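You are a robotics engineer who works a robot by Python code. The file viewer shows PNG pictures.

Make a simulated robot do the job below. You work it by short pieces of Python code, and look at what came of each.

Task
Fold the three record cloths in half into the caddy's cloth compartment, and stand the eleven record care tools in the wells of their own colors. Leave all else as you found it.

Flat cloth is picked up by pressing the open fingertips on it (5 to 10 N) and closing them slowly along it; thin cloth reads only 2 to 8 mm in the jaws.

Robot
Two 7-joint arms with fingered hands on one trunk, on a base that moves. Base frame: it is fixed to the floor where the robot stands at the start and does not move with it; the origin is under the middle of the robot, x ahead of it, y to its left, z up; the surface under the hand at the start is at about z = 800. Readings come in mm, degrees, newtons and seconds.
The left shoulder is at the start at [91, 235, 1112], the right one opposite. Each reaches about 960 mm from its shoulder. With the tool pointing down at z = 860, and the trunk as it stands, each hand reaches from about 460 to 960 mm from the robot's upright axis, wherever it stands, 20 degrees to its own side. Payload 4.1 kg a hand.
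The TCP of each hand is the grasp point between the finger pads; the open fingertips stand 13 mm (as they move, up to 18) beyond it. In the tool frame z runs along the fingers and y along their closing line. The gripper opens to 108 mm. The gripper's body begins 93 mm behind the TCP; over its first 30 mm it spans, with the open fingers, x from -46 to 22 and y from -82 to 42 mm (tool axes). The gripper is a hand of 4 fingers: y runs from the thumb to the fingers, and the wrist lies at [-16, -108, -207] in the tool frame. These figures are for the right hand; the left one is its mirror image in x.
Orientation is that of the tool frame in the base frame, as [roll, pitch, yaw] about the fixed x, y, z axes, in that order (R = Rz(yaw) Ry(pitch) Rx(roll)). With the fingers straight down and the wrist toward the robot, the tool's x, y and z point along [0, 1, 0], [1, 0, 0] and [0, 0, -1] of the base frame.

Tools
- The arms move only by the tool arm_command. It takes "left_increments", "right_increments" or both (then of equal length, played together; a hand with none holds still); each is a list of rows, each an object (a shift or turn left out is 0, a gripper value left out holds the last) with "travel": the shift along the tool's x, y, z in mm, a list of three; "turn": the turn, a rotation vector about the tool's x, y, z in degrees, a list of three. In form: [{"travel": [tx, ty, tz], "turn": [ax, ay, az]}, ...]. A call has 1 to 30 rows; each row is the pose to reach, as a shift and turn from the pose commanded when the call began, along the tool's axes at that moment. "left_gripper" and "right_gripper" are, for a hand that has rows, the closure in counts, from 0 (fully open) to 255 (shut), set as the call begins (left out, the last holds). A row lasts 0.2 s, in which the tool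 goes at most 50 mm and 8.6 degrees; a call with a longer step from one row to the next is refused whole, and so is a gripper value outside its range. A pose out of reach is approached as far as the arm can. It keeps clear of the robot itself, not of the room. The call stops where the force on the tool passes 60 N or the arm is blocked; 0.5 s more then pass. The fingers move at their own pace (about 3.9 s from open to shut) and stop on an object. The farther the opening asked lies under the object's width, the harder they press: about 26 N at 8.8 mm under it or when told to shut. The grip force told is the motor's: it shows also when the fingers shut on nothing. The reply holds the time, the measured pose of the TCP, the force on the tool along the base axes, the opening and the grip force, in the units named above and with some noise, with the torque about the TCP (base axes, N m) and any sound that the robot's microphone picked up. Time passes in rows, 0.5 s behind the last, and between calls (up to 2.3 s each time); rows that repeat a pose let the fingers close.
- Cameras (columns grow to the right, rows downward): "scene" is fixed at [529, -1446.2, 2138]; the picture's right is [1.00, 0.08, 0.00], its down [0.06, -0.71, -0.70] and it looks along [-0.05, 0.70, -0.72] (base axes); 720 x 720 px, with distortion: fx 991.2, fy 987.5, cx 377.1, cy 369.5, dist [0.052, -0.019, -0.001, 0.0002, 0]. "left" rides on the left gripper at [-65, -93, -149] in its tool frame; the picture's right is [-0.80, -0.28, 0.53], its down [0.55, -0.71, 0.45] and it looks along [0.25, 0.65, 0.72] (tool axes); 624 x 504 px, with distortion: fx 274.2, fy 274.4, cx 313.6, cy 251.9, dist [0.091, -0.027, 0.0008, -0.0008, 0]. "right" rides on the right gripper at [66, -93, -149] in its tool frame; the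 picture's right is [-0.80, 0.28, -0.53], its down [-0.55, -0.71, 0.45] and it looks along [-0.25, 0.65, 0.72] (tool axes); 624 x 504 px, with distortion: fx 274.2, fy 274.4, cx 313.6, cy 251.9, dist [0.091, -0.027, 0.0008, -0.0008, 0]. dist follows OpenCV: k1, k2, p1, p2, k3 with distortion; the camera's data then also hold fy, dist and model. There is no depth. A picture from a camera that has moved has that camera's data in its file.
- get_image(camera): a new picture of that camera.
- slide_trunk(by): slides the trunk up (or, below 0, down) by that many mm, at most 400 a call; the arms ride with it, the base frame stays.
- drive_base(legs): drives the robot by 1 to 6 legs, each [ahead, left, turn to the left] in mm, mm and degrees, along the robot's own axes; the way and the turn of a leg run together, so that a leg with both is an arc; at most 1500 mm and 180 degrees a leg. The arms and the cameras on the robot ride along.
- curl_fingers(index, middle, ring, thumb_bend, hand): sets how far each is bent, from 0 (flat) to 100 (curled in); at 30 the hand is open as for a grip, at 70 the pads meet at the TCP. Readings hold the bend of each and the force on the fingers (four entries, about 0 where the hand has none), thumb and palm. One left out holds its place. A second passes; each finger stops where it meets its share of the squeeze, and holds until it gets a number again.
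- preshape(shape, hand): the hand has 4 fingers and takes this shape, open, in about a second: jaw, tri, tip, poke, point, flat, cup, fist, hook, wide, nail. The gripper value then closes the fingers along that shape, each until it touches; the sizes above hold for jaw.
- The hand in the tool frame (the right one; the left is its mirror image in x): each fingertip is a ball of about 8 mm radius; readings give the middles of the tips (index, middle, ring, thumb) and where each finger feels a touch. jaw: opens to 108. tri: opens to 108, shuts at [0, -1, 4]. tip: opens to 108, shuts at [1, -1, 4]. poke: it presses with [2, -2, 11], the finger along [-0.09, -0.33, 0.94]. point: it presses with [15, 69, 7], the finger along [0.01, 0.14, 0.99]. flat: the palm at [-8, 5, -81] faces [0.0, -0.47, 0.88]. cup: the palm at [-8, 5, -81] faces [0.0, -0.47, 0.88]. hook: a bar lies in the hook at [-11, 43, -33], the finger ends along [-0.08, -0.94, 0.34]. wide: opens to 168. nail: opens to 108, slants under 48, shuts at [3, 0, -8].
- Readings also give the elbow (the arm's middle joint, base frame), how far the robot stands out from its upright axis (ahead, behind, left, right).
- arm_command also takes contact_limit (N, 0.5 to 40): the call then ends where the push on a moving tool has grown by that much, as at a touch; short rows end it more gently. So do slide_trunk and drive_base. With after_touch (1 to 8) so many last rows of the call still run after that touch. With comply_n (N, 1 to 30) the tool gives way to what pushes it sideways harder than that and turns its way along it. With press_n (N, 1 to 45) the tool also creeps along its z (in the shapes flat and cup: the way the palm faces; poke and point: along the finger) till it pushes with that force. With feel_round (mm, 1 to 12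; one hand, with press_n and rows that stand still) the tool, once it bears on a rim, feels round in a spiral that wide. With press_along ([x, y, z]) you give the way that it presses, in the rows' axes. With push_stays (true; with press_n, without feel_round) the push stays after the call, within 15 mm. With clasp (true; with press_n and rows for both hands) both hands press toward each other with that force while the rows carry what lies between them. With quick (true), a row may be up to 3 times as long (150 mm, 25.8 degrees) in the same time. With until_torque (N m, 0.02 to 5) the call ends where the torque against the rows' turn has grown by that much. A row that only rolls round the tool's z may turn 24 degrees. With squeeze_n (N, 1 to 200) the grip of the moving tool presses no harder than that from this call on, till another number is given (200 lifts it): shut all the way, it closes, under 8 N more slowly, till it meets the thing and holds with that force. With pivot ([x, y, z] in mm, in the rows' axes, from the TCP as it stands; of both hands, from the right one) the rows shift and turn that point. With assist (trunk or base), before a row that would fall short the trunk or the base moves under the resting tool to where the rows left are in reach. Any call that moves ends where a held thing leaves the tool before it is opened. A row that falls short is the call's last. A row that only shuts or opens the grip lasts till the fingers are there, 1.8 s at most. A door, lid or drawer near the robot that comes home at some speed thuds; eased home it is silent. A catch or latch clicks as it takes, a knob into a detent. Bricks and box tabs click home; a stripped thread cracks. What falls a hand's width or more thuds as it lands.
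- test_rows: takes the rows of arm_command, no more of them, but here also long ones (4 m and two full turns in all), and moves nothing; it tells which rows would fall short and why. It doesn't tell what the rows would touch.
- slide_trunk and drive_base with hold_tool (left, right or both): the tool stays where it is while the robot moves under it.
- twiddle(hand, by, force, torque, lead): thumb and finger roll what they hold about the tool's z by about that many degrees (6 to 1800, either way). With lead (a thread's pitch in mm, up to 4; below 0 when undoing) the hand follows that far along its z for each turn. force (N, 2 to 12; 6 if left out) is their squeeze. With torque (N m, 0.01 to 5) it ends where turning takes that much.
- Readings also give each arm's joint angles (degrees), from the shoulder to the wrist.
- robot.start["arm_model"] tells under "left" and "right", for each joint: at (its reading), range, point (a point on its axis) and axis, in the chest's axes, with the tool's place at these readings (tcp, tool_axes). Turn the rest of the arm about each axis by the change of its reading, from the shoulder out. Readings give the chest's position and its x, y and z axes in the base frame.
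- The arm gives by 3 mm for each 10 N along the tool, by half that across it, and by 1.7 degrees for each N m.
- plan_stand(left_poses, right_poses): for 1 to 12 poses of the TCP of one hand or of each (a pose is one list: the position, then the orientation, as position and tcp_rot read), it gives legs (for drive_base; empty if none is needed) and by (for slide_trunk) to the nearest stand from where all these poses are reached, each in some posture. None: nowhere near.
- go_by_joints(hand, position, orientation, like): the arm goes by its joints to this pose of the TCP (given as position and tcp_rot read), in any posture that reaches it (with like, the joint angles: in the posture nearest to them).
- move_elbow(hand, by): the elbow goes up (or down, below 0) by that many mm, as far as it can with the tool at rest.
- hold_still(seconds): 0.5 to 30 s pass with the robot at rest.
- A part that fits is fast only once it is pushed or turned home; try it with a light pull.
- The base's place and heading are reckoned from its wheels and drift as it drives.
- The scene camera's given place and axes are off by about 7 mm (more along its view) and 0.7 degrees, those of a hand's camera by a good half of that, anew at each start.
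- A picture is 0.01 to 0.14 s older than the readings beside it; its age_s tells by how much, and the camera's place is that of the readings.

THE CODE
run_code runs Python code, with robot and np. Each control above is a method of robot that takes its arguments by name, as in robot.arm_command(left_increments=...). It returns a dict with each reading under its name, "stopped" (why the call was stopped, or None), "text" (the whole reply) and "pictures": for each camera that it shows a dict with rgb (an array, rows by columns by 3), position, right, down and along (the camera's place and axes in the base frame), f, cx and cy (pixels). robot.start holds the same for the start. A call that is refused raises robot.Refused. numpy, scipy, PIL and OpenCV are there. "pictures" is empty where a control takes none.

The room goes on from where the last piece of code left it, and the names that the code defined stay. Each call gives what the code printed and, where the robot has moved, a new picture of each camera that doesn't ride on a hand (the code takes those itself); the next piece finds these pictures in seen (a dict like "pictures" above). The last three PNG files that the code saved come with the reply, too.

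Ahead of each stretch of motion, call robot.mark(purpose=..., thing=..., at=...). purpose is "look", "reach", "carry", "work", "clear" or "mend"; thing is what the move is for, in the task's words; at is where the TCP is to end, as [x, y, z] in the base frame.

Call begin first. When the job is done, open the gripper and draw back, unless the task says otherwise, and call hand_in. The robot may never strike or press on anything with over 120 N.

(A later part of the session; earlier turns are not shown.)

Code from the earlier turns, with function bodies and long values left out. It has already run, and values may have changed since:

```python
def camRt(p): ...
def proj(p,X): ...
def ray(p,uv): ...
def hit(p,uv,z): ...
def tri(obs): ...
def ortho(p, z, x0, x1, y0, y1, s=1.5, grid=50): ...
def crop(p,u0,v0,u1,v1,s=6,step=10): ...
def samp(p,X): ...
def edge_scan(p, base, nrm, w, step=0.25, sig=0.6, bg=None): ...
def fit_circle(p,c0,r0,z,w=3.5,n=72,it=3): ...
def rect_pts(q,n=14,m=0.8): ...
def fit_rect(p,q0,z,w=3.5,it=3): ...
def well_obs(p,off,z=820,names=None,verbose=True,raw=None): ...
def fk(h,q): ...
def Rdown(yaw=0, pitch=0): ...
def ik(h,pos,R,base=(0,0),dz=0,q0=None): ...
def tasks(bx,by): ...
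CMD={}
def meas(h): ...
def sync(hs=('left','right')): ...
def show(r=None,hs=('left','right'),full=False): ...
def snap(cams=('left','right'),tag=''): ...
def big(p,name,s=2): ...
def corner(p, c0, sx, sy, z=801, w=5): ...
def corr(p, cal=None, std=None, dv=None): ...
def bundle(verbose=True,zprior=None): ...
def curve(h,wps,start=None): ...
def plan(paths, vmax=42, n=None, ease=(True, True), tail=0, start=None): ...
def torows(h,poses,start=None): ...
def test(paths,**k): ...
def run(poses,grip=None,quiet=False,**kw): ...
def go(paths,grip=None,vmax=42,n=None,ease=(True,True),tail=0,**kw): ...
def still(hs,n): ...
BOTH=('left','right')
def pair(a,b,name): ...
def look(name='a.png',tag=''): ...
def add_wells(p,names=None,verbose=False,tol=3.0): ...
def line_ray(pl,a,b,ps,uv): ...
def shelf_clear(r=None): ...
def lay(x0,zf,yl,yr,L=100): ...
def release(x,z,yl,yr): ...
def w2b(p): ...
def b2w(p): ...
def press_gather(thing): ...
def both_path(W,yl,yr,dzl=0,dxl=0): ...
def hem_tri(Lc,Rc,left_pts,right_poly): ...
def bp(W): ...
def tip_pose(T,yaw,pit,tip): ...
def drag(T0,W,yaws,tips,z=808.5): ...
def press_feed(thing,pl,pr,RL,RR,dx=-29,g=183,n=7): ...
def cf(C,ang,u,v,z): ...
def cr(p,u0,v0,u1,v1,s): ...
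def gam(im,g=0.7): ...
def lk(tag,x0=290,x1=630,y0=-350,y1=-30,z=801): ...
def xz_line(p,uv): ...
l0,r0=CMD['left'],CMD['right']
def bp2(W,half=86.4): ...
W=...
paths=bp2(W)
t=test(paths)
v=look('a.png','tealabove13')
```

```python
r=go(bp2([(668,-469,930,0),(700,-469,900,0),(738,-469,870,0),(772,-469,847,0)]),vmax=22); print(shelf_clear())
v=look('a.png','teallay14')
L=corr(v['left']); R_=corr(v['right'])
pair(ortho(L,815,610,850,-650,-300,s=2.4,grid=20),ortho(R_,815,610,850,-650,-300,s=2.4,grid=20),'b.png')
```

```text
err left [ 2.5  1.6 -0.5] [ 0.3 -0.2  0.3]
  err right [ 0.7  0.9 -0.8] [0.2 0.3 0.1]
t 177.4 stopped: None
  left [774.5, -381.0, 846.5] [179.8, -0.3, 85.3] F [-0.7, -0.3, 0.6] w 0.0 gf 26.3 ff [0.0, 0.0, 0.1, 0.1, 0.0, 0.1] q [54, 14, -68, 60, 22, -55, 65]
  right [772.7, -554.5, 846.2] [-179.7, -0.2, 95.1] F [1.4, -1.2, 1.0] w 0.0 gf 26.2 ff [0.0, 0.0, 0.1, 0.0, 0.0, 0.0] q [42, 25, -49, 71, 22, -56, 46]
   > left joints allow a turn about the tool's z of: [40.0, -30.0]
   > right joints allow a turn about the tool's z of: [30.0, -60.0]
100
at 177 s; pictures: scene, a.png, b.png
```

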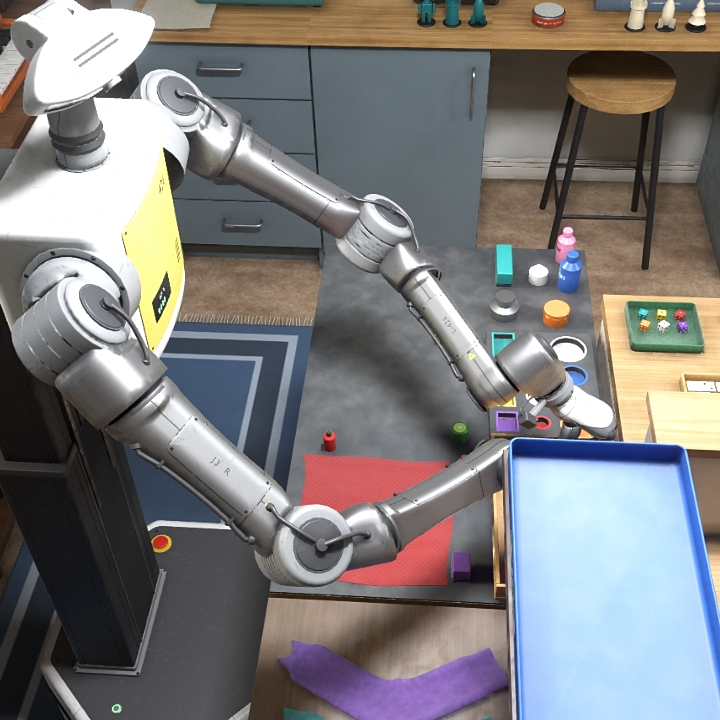

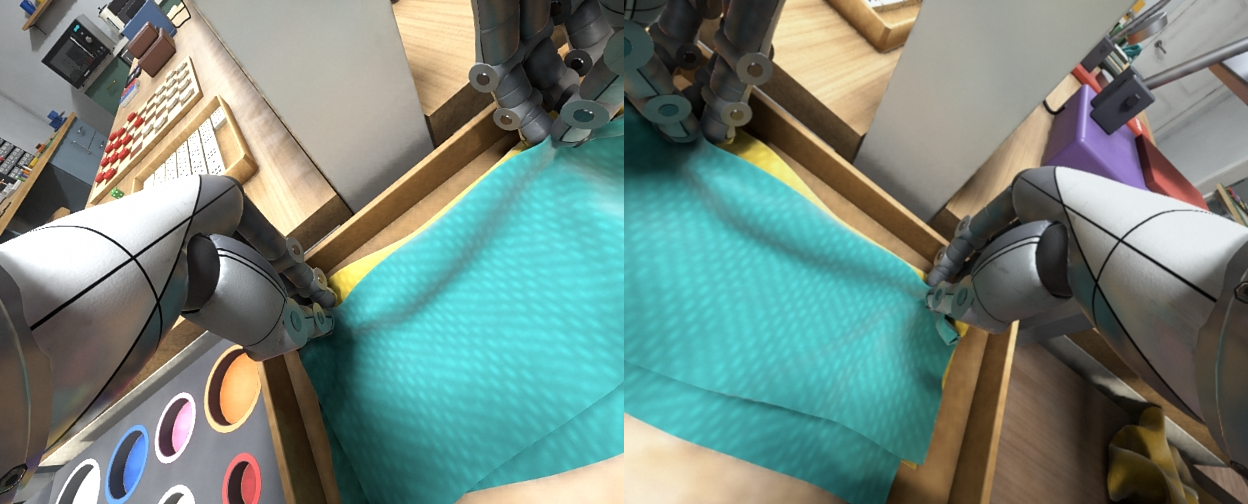

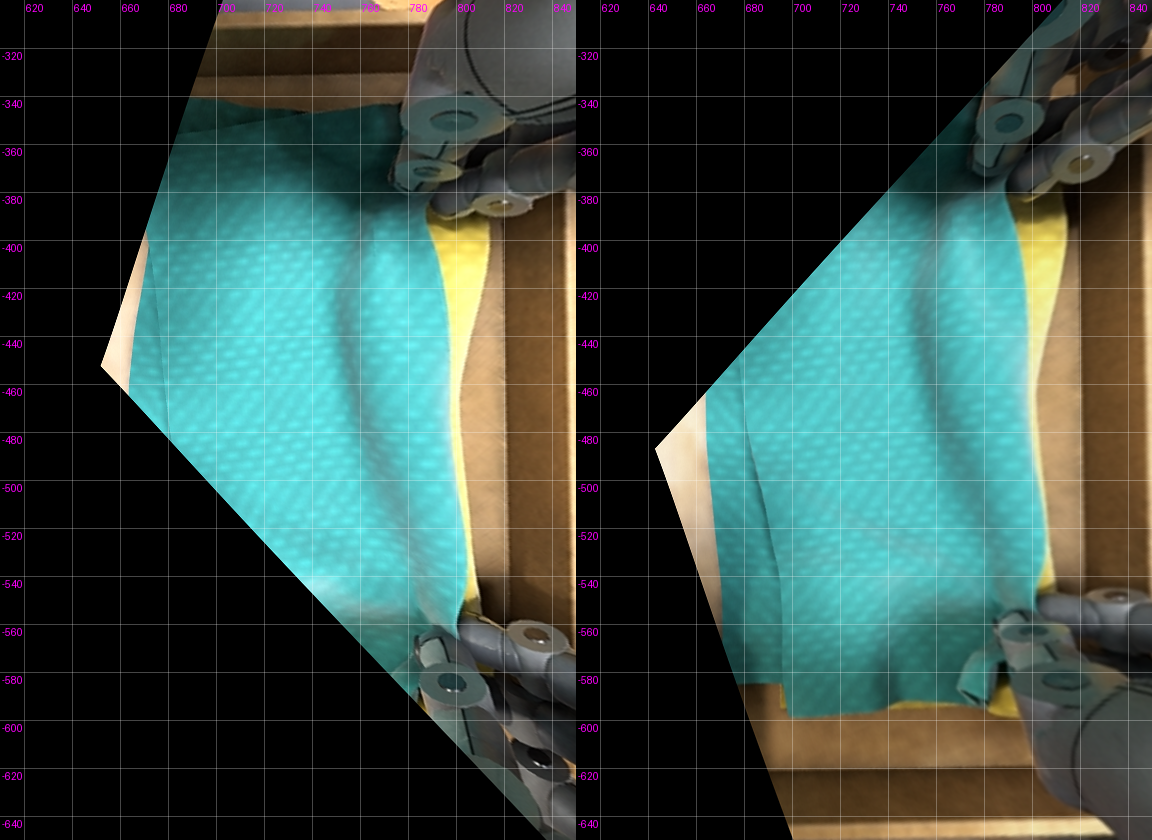

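```python
robot.mark(purpose='clear',thing='teal record cloth',at=[700,-383,890])
r=run(still(BOTH,1),grip={'left':185,'right':185},quiet=True); show()
r=go(bp2([(770,-469,870,0),(745,-469,890,0),(670,-471,905,0)]),vmax=36); print(shelf_clear())
v=look('a.png','tealdone15')
L=corr(v['left']); R_=corr(v['right'])
pair(ortho(L,815,610,850,-650,-300,s=2.4,grid=20),ortho(R_,815,610,850,-650,-300,s=2.4,grid=20),'b.png')
sc=corr(v['scene']); gam(ortho(sc,801,280,660,-650,-300,s=3,grid=20),0.85).save('c.png')
```

```text
t 178.5 stopped: None
  left [774.0, -380.8, 846.4] [179.7, -0.3, 85.3] F [-0.3, 0.3, 0.6] w 31.9 gf 0.0 ff [0.0, 0.1, 0.0, 0.0, 0.1, 0.1] q [54, 14, -68, 60, 22, -55, 65]
  right [772.7, -554.3, 846.0] [-179.7, -0.2, 95.1] F [1.4, -1.3, 1.1] w 31.3 gf 0.0 ff [0.1, 0.0, 0.1, 0.0, 0.1, 0.0] q [42, 25, -49, 71, 22, -56, 46]
   > left_mean force: [-0.34, 0.25, 0.55]
   > right_mean force: [1.42, -1.18, 1.11]
   > left joints allow a turn about the tool's z of: [40.0, -30.0]
   > right joints allow a turn about the tool's z of: [30.0, -60.0]
  err left [ 0.9  1.3 -1. ] [ 0.2 -0.2  0.4]
  err right [ 0.7  0.9 -0.3] [0.2 0.2 0.1]
t 180.2 stopped: None
  left [670.9, -383.3, 904.0] [179.8, -0.2, 85.4] F [-0.2, -0.7, 0.9] w 31.6 gf 0.0 ff [0.1, 0.1, 0.1, 0.1, 0.1, 0.0] q [48, 24, -67, 93, 17, -76, 73]
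  right [670.7, -556.5, 904.7] [-179.8, -0.2, 95.1] F [1.9, -1.8, 0.8] w 31.3 gf 0.0 ff [0.1, 0.0, 0.0, 0.0, 0.1, 0.0] q [33, 35, -48, 102, 18, -72, 54]
   > left joints allow a turn about the tool's z of: [130.0, -40.0]
   > right joints allow a turn about the tool's z of: [30.0, -210.0]
84
at 180 s; pictures: scene, a.png, b.png, c.png
```

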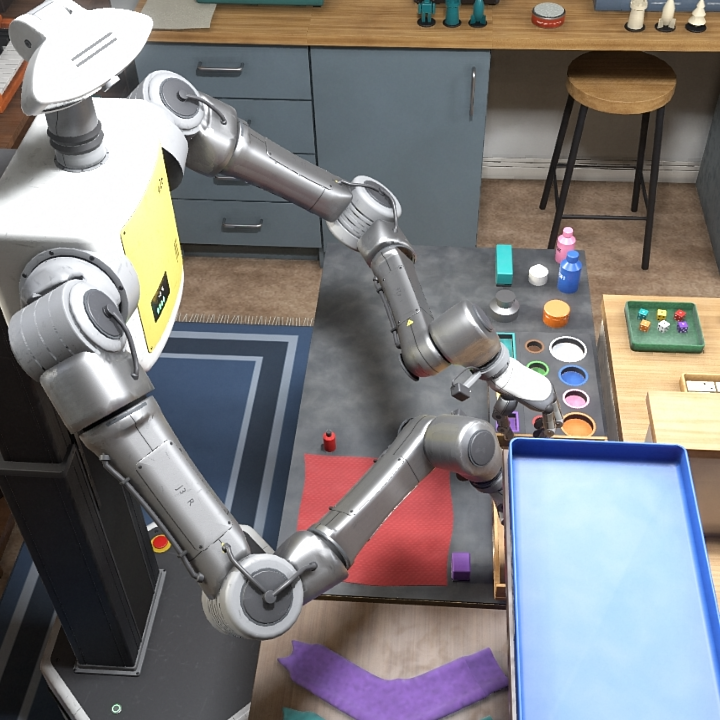

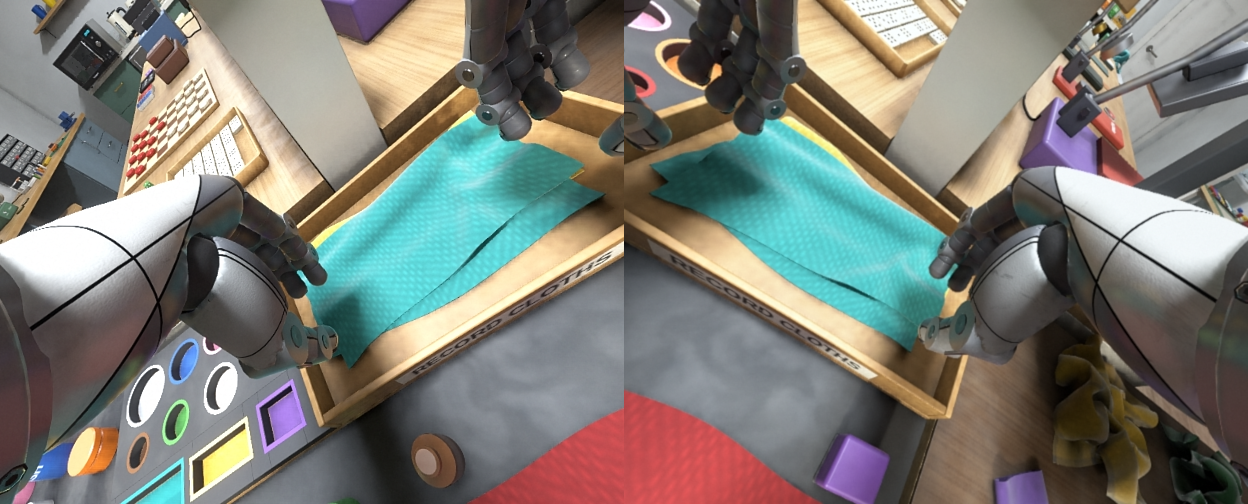

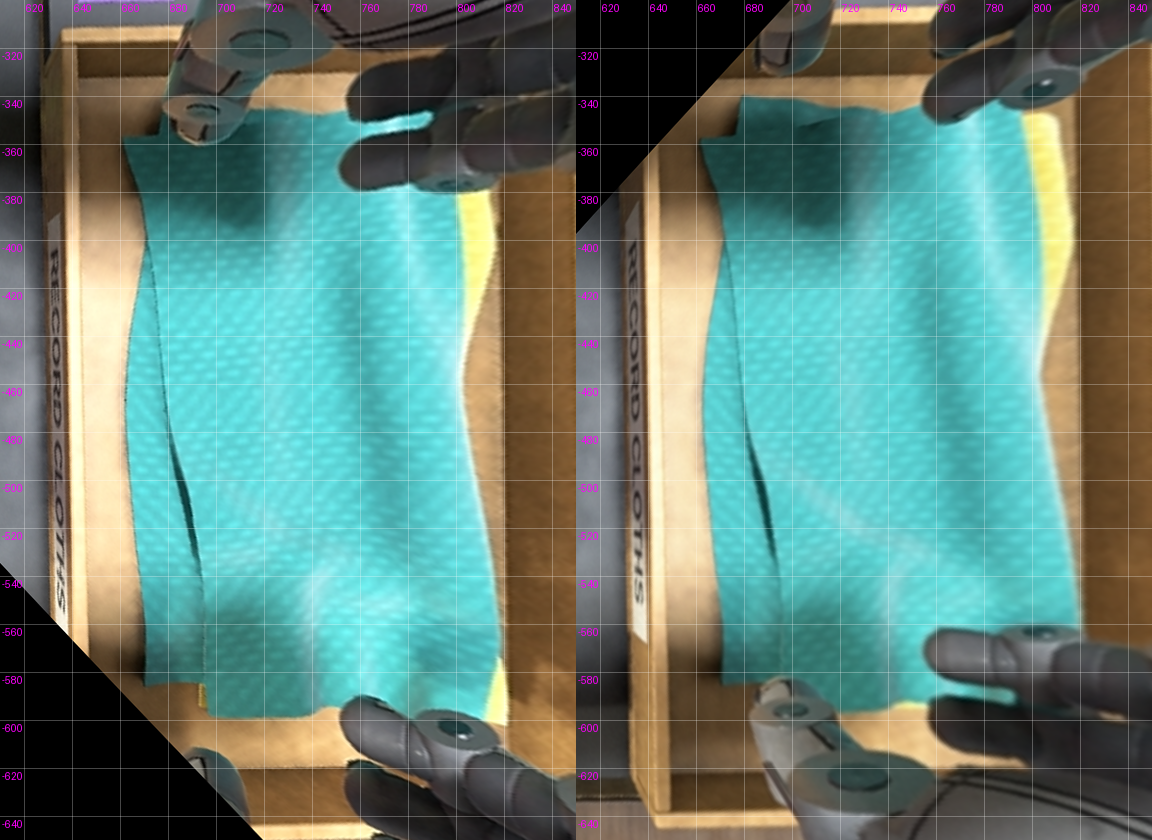

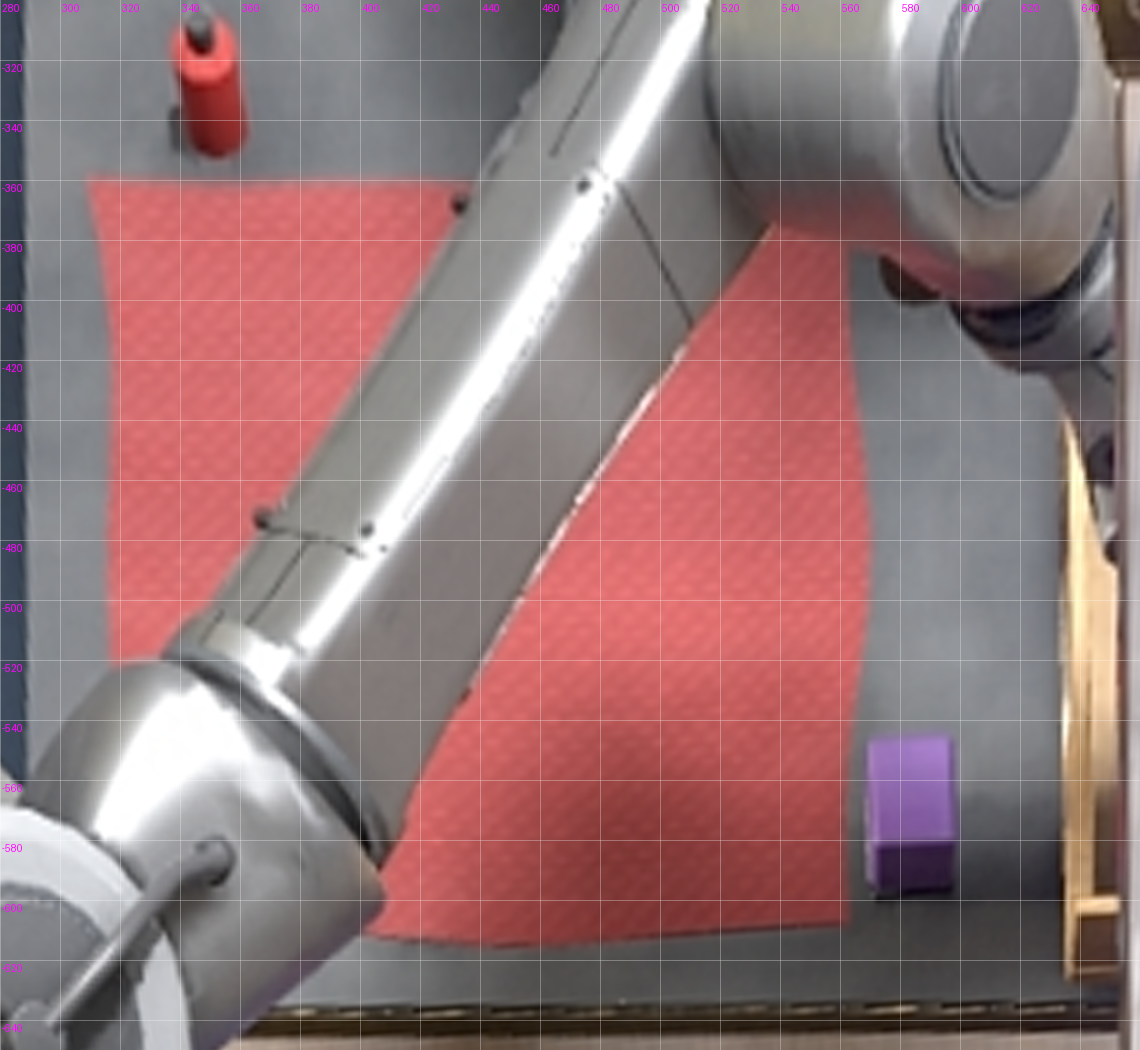

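```python
T75=(0,45.5,4.3)
pL,RL=tip_pose(w2b([462.5,-406.5,824]),-5,-2.5,T75); pR,RR=tip_pose(w2b([462.5,-568,824]),5,-2.5,T75)
print(pL,pR)
paths={'left':[((585,-391,901),Rdown(-5,0)),((500,-398,884),Rdown(-5,-1)),(pL+[14,0,20],RL),(pL,RL)],
       'right':[((585,-563,901),Rdown(5,0)),((500,-568,884),Rdown(5,-1)),(pR+[14,0,20],RR),(pR,RR)]}
t=test({'left':paths['left']+[(pL+[-24,0,-17],RL)],'right':paths['right']+[(pR+[-24,0,-17],RR)]})
if 'every row' in t['text']:
    robot.mark(purpose='reach',thing='red record cloth',at=list(pL))
    r=go(paths,grip={'left':78,'right':78},vmax=40); show(full=True)
    v=lk('redhover',280,620,-650,-330)
```

```text
[ 416.78493018 -400.20247389  830.28058948] [ 416.36515509 -569.59285776  830.28058948]
10 rows: every row is in reach
left fingertips at the last pose, as now bent (base frame): [[415.0, -411.0, 807.0], [418.0, -392.0, 807.0], [419.0, -375.0, 811.0], [371.0, -397.0, 810.0]]
right fingertips at the last pose, as now bent (base frame): [[414.0, -559.0, 808.0], [415.0, -578.0, 808.0], [418.0, -596.0, 811.0], [370.0, -573.0, 812.0]]
  err left [ 1.1 -0.1 -1.2] [ 0.1 -0.2 -0. ]
  err right [0.2 0.1 0.1] [-0.   0.1  0.4]
t 182.6 stopped: None
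  left [417.9, -400.3, 829.1] [-177.7, -0.1, 85.0] F [-0.1, 0.1, 1.7] w 74.0 gf 0.2 ff [0.1, 0.1, 0.0, 0.0, 0.0, 0.0] q [28, 23, -84, 116, -6, -92, 87]
  right [416.6, -569.5, 830.4] [-177.4, 0.0, 95.4] F [1.2, -1.2, 1.7] w 75.3 gf 0.1 ff [0.1, 0.0, 0.0, 0.1, 0.1, 0.1] q [3, 42, -56, 127, -6, -75, 63]
   > left joints allow a turn about the tool's z of: [120.0, -30.0]
   > right joints allow a turn about the tool's z of: [30.0, -310.0]
t 182.6 stopped: None
  left [417.9, -400.3, 829.1] [-177.7, -0.1, 85.0] F [-0.1, 0.1, 1.7] w 74.0 gf 0.2 ff [0.1, 0.1, 0.0, 0.0, 0.0, 0.0] q [28, 23, -84, 116, -6, -92, 87]
    tips [[-8.9, 45.1, 4.2], [9.6, 44.8, 5.0], [27.0, 46.1, 1.3], [4.9, -45.2, 3.0]] M [0.07, 0.09, 0.2]
  right [416.6, -569.5, 830.4] [-177.4, 0.0, 95.4] F [1.2, -1.2, 1.7] w 75.3 gf 0.1 ff [0.1, 0.0, 0.0, 0.1, 0.1, 0.1] q [3, 42, -56, 127, -6, -75, 63]
    tips [[9.3, 44.9, 4.1], [-10.5, 44.4, 4.0], [-27.7, 45.4, 1.7], [-5.3, -46.2, 3.7]] M [0.08, 0.19, 0.34]
   > left joints allow a turn about the tool's z of: [120.0, -30.0]
   > right joints allow a turn about the tool's z of: [30.0, -310.0]
at 183 s; pictures: scene, a.png, b.png
```

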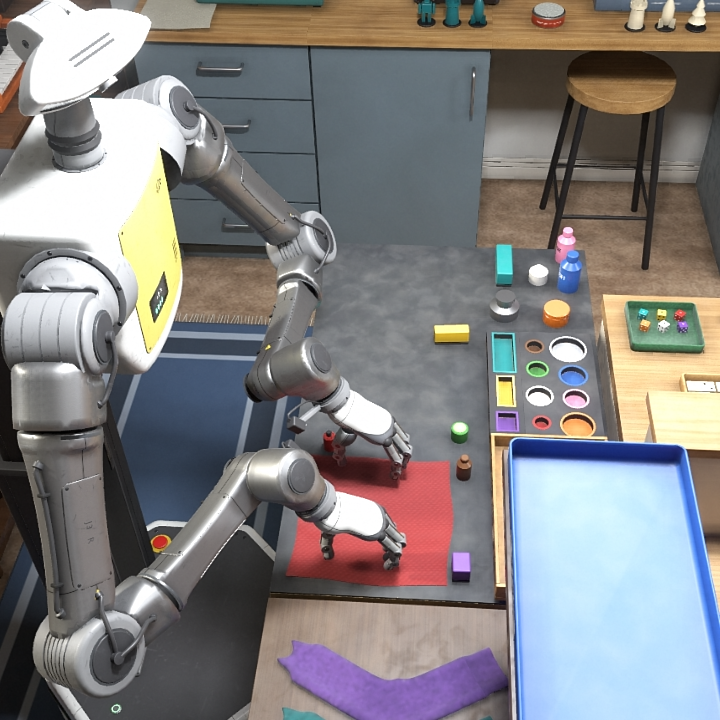

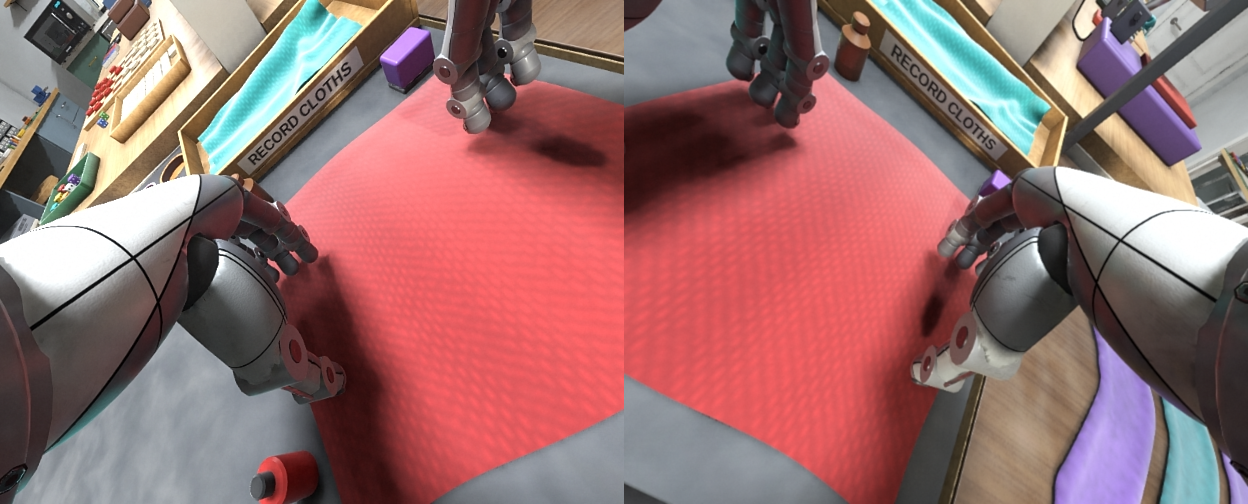

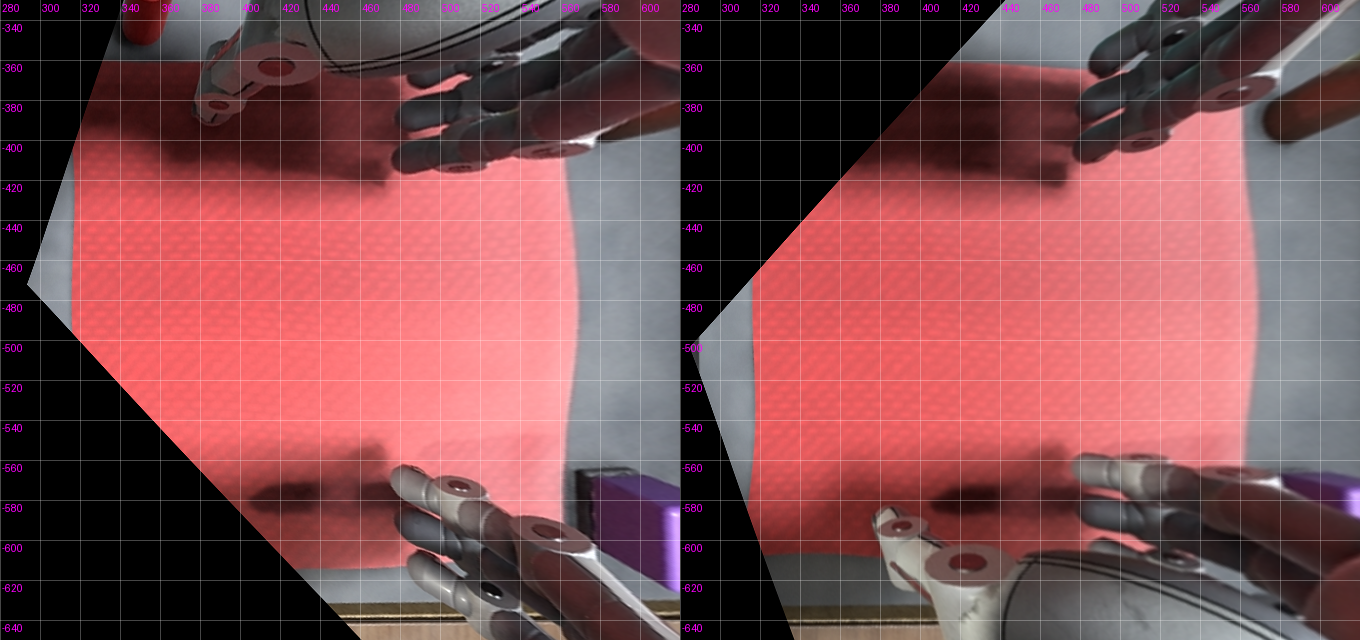

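```python
robot.mark(purpose='work',thing='red record cloth',at=list(pL+[-24,0,-17]))
r=go({'left':[(pL+[-2,0,-16.6],RL)],'right':[(pR+[-1,0,-17.4],RR)]},n=3,ease=(False,True),quiet=True); show()
if min(r['left_ft_force'][2],r['right_ft_force'][2])>4:
    ps=plan({h:[(CMD[h][0]+[-24,0,0],CMD[h][1])] for h in BOTH},n=5,ease=(False,False))
    r=run(ps,press_n=7,quiet=True); show(full=True)
v=lk('redfeed',280,620,-650,-330)
sc=corr(v['scene']); gam(ortho(sc,801,280,620,-650,-330,s=3.3,grid=20),0.75).save('c.png')
```

```text
t 183.5 stopped: None
  left [416.4, -400.0, 814.7] [-178.0, -0.1, 85.1] F [0.8, 1.0, 4.6] w 74.0 gf 0.0 ff [0.0, 0.1, 0.0, 0.0, 0.0, 0.1] q [27, 23, -84, 114, -7, -90, 88]
  right [416.1, -569.7, 815.1] [-177.7, 0.1, 95.4] F [0.5, -1.7, 6.8] w 75.3 gf 0.0 ff [0.1, 0.0, 0.1, 0.1, 0.0, 0.0] q [2, 41, -56, 124, -8, -72, 63]
   > left joints allow a turn about the tool's z of: [120.0, -40.0]
   > right joints allow a turn about the tool's z of: [30.0, -90.0]
t 185.0 stopped: None
  left [394.2, -401.5, 814.4] [-178.5, 0.0, 85.0] F [5.4, -0.7, 6.3] w 75.9 gf 0.0 ff [0.1, 0.0, 0.1, 0.0, 0.0, 0.1] q [25, 23, -86, 115, -10, -91, 88]
    tips [[-9.2, 45.8, 3.5], [8.7, 47.1, 4.3], [27.0, 46.1, 1.3], [4.9, -45.2, 3.0]] M [0.06, -0.16, -0.22]
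  right [393.3, -569.6, 815.4] [-178.1, 0.1, 95.4] F [5.4, -0.1, 6.0] w 75.9 gf 0.0 ff [0.1, 0.0, 0.0, 0.1, 0.1, 0.0] q [-1, 41, -57, 126, -11, -72, 64]
    tips [[9.3, 44.9, 4.1], [-9.0, 45.5, 4.3], [-27.7, 45.4, 1.7], [-5.3, -46.2, 3.7]] M [0.2, -0.01, 0.14]
   > left joints allow a turn about the tool's z of: [220.0, -40.0]
   > right joints allow a turn about the tool's z of: [30.0, -90.0]
at 185 s; pictures: scene, a.png, b.png, c.png
```

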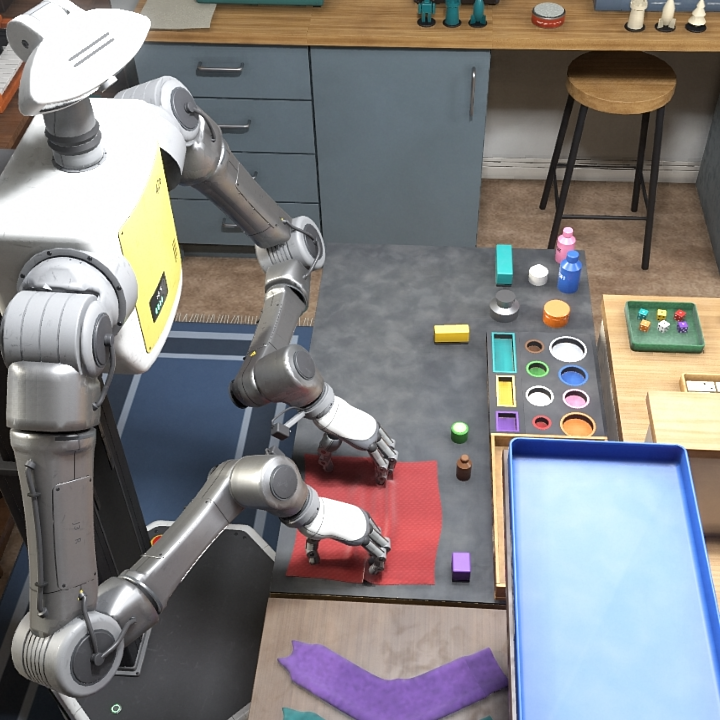

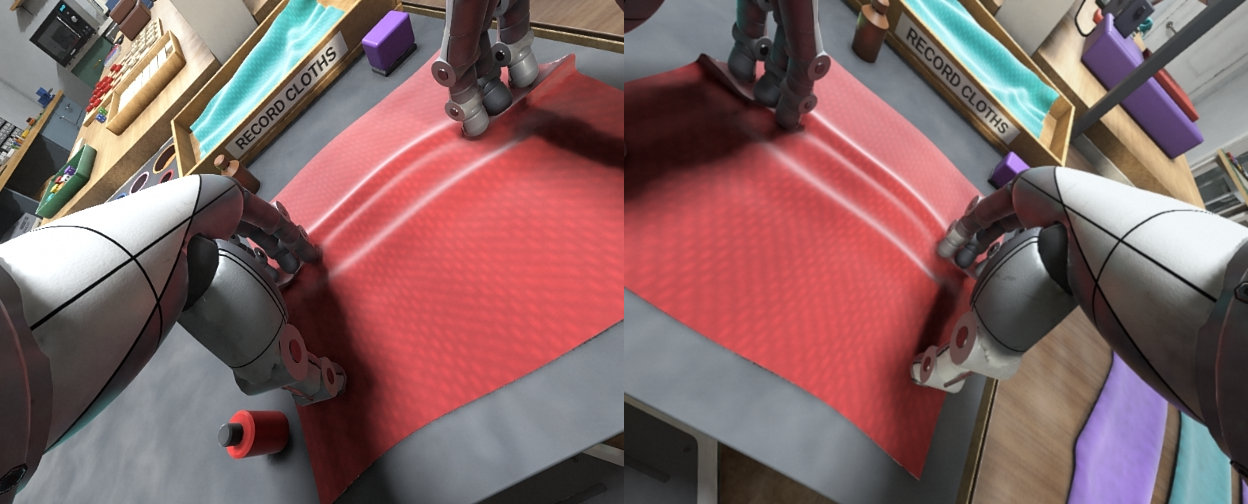

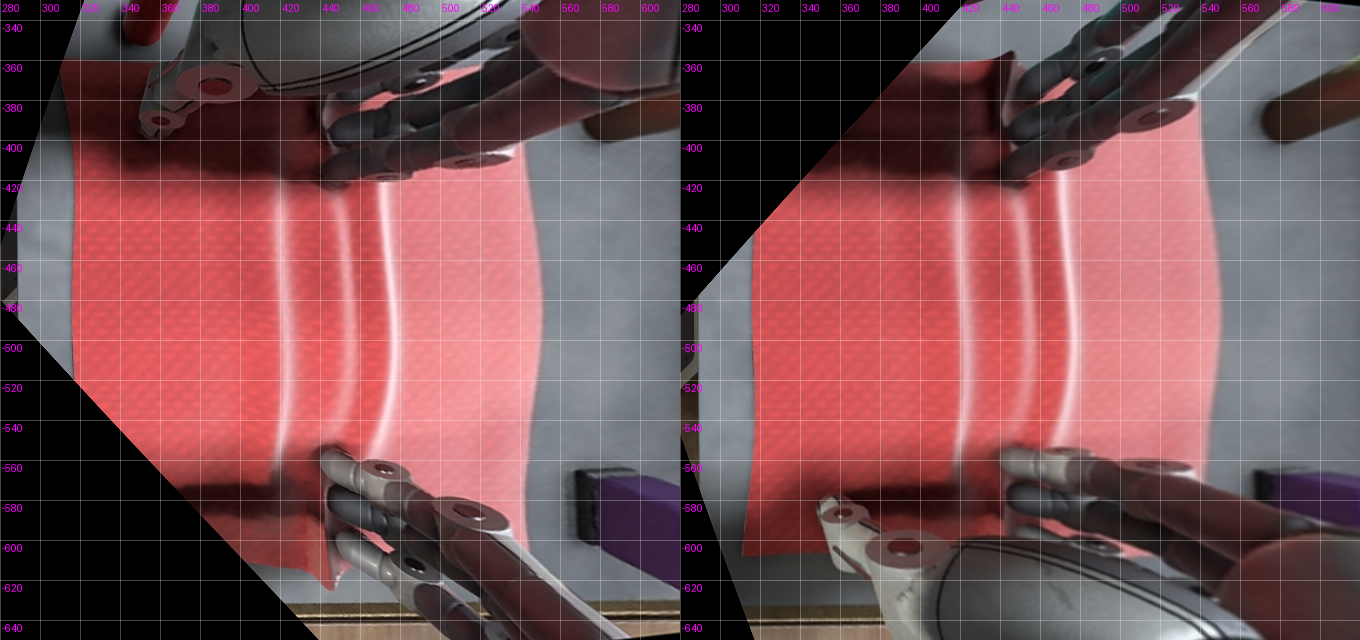

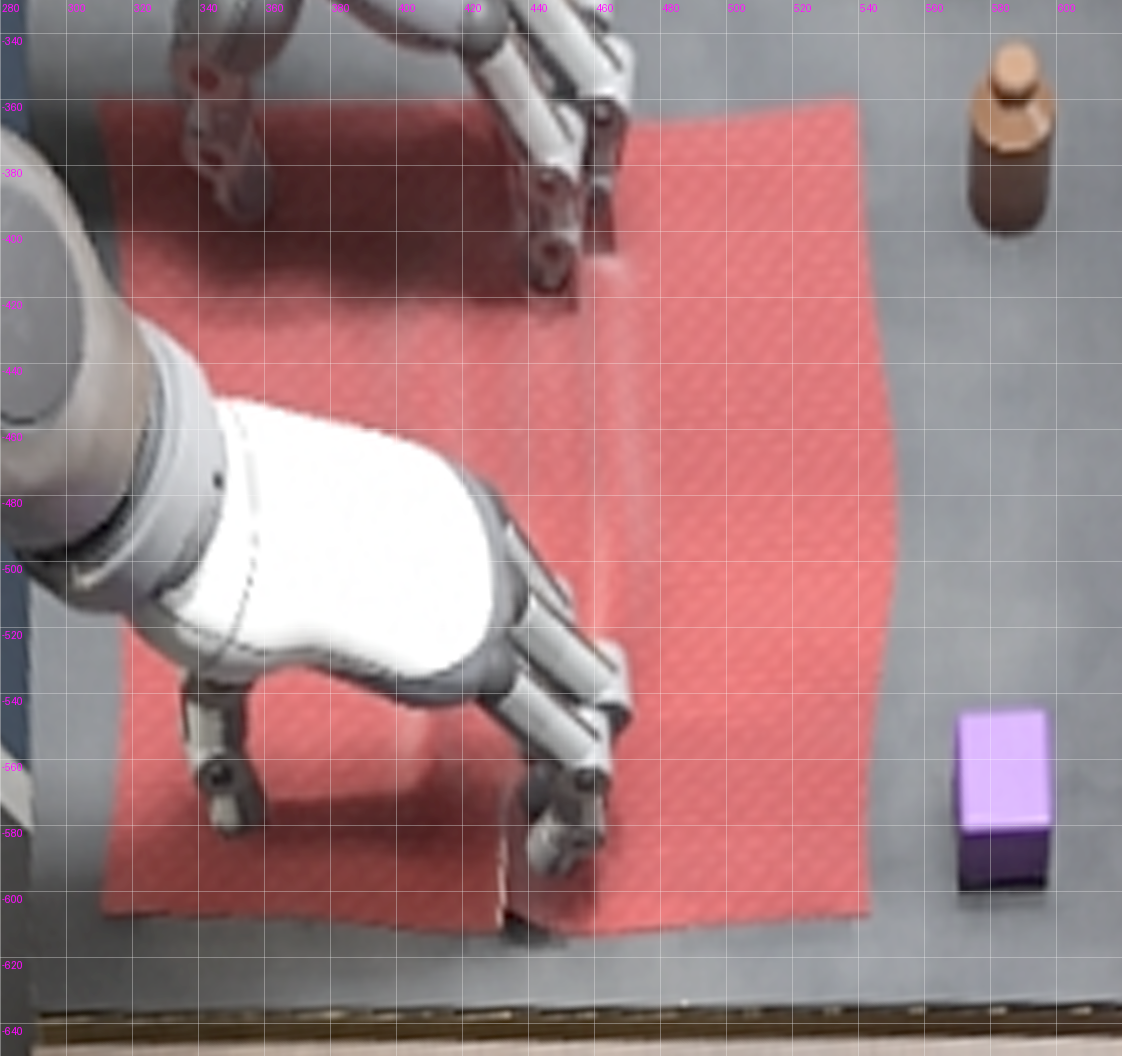

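```python
pair(gam(cr(v['left'],410,20,604,220,4),0.6),gam(cr(v['right'],20,20,214,220,4),0.6),'a.png')
pair(gam(cr(v['left'],230,170,424,370,4),0.6),gam(cr(v['right'],200,170,394,370,4),0.6),'b.png')
```

```text
at 185 s; pictures: a.png, b.png
```

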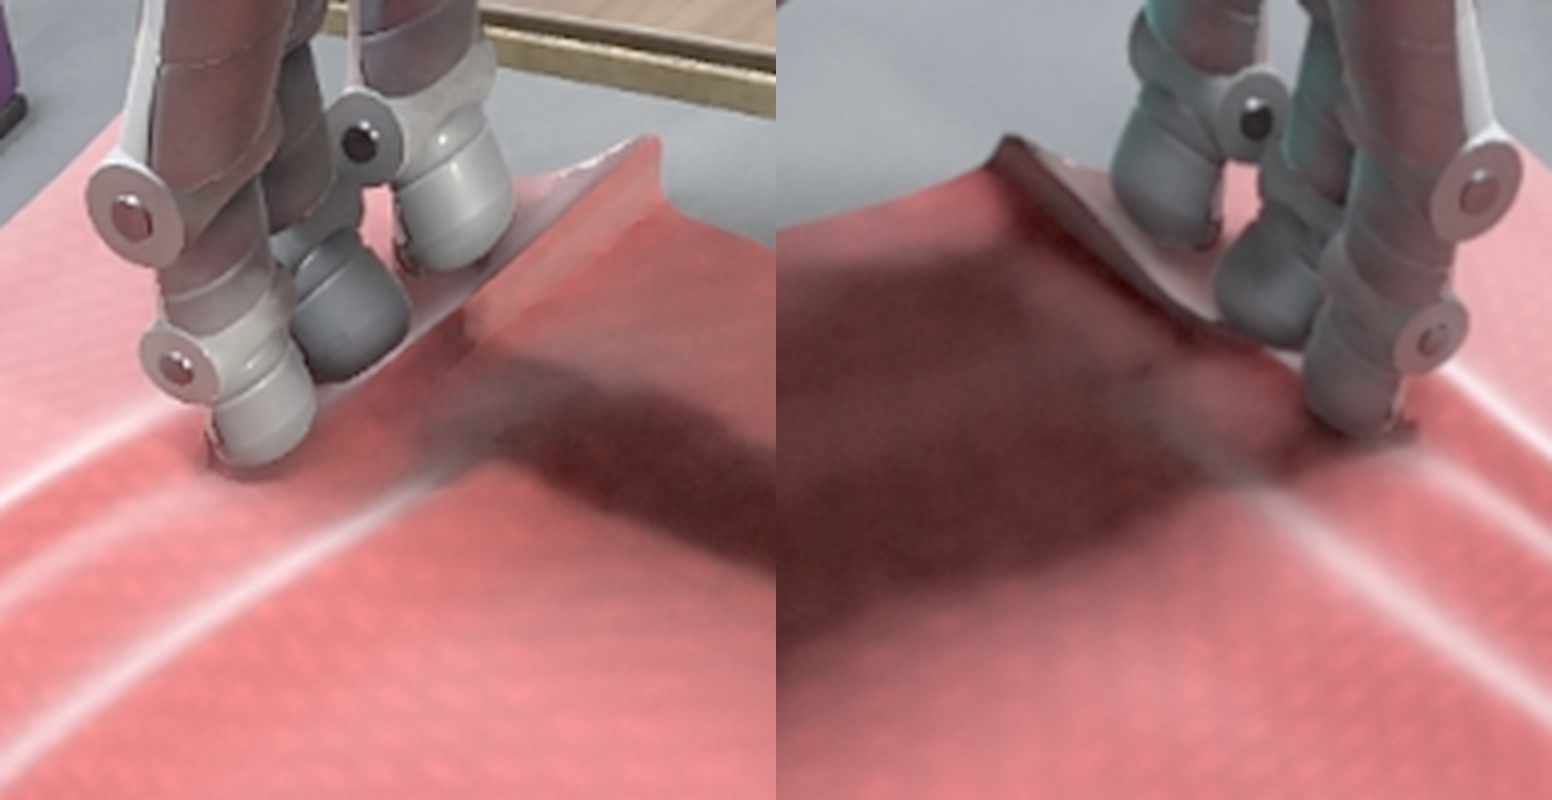

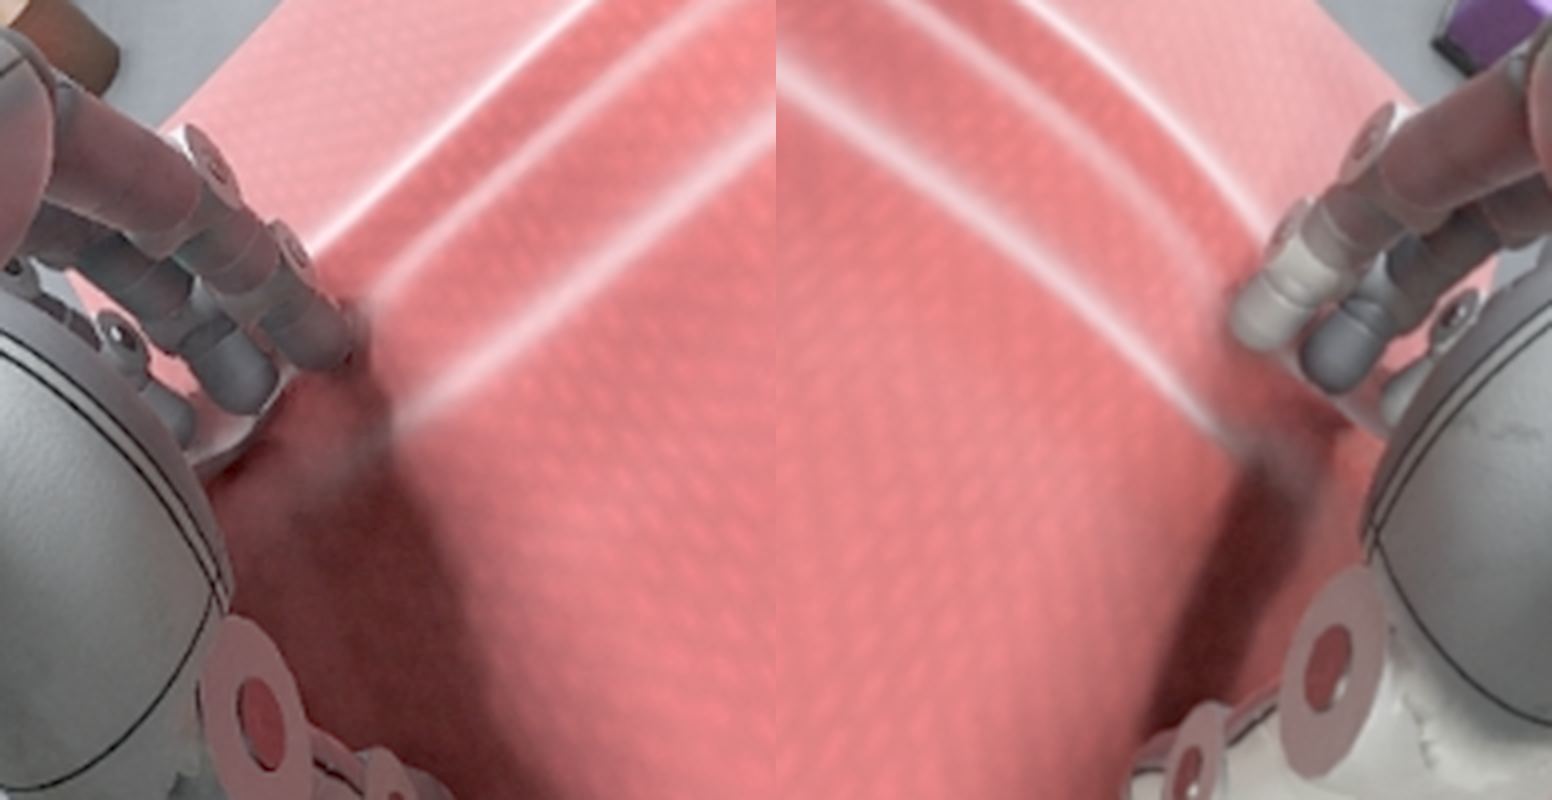

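```python
sync()
pL=w2b([432,-392,831]); pR=w2b([431,-584,831]); RL=Rdown(-1,0.3); RR=Rdown(1,0.3)
robot.mark(purpose='reach',thing='red record cloth',at=list(pL*[1,1,0]+[0,0,812]))
r=go({h:[(CMD[h][0]+[0,0,22],CMD[h][1])] for h in BOTH},n=2,ease=(False,False),quiet=True); sync()
r=go({'left':[(pL,RL)],'right':[(pR,RR)]},grip={'left':198,'right':198},n=7); 
v=lk('redstr',280,620,-650,-330)
sc=corr(v['scene']); gam(ortho(sc,801,280,620,-650,-330,s=3.3,grid=20),0.75).save('c.png')
```

```text
err left [-0.3 -0.1 -0.2] [0.1 0.1 0. ]
  err right [0.5 0.2 0. ] [-0.   0.1 -0.1]
t 187.6 stopped: None
  left [431.1, -389.7, 830.8] [179.8, -0.1, 89.0] F [-1.2, 0.1, 0.6] w 25.7 gf 0.0 ff [0.1, 0.0, 0.0, 0.0, 0.1, 0.1] q [27, 24, -82, 115, -9, -93, 89]
  right [430.4, -581.4, 831.0] [179.8, 0.0, 90.9] F [-0.2, 0.8, 0.9] w 24.3 gf 0.1 ff [0.0, 0.1, 0.0, 0.0, 0.1, 0.0] q [2, 40, -54, 126, -10, -74, 66]
   > left joints allow a turn about the tool's z of: [230.0, -40.0]
   > right joints allow a turn about the tool's z of: [30.0, -90.0]
at 188 s; pictures: scene, a.png, b.png, c.png
```

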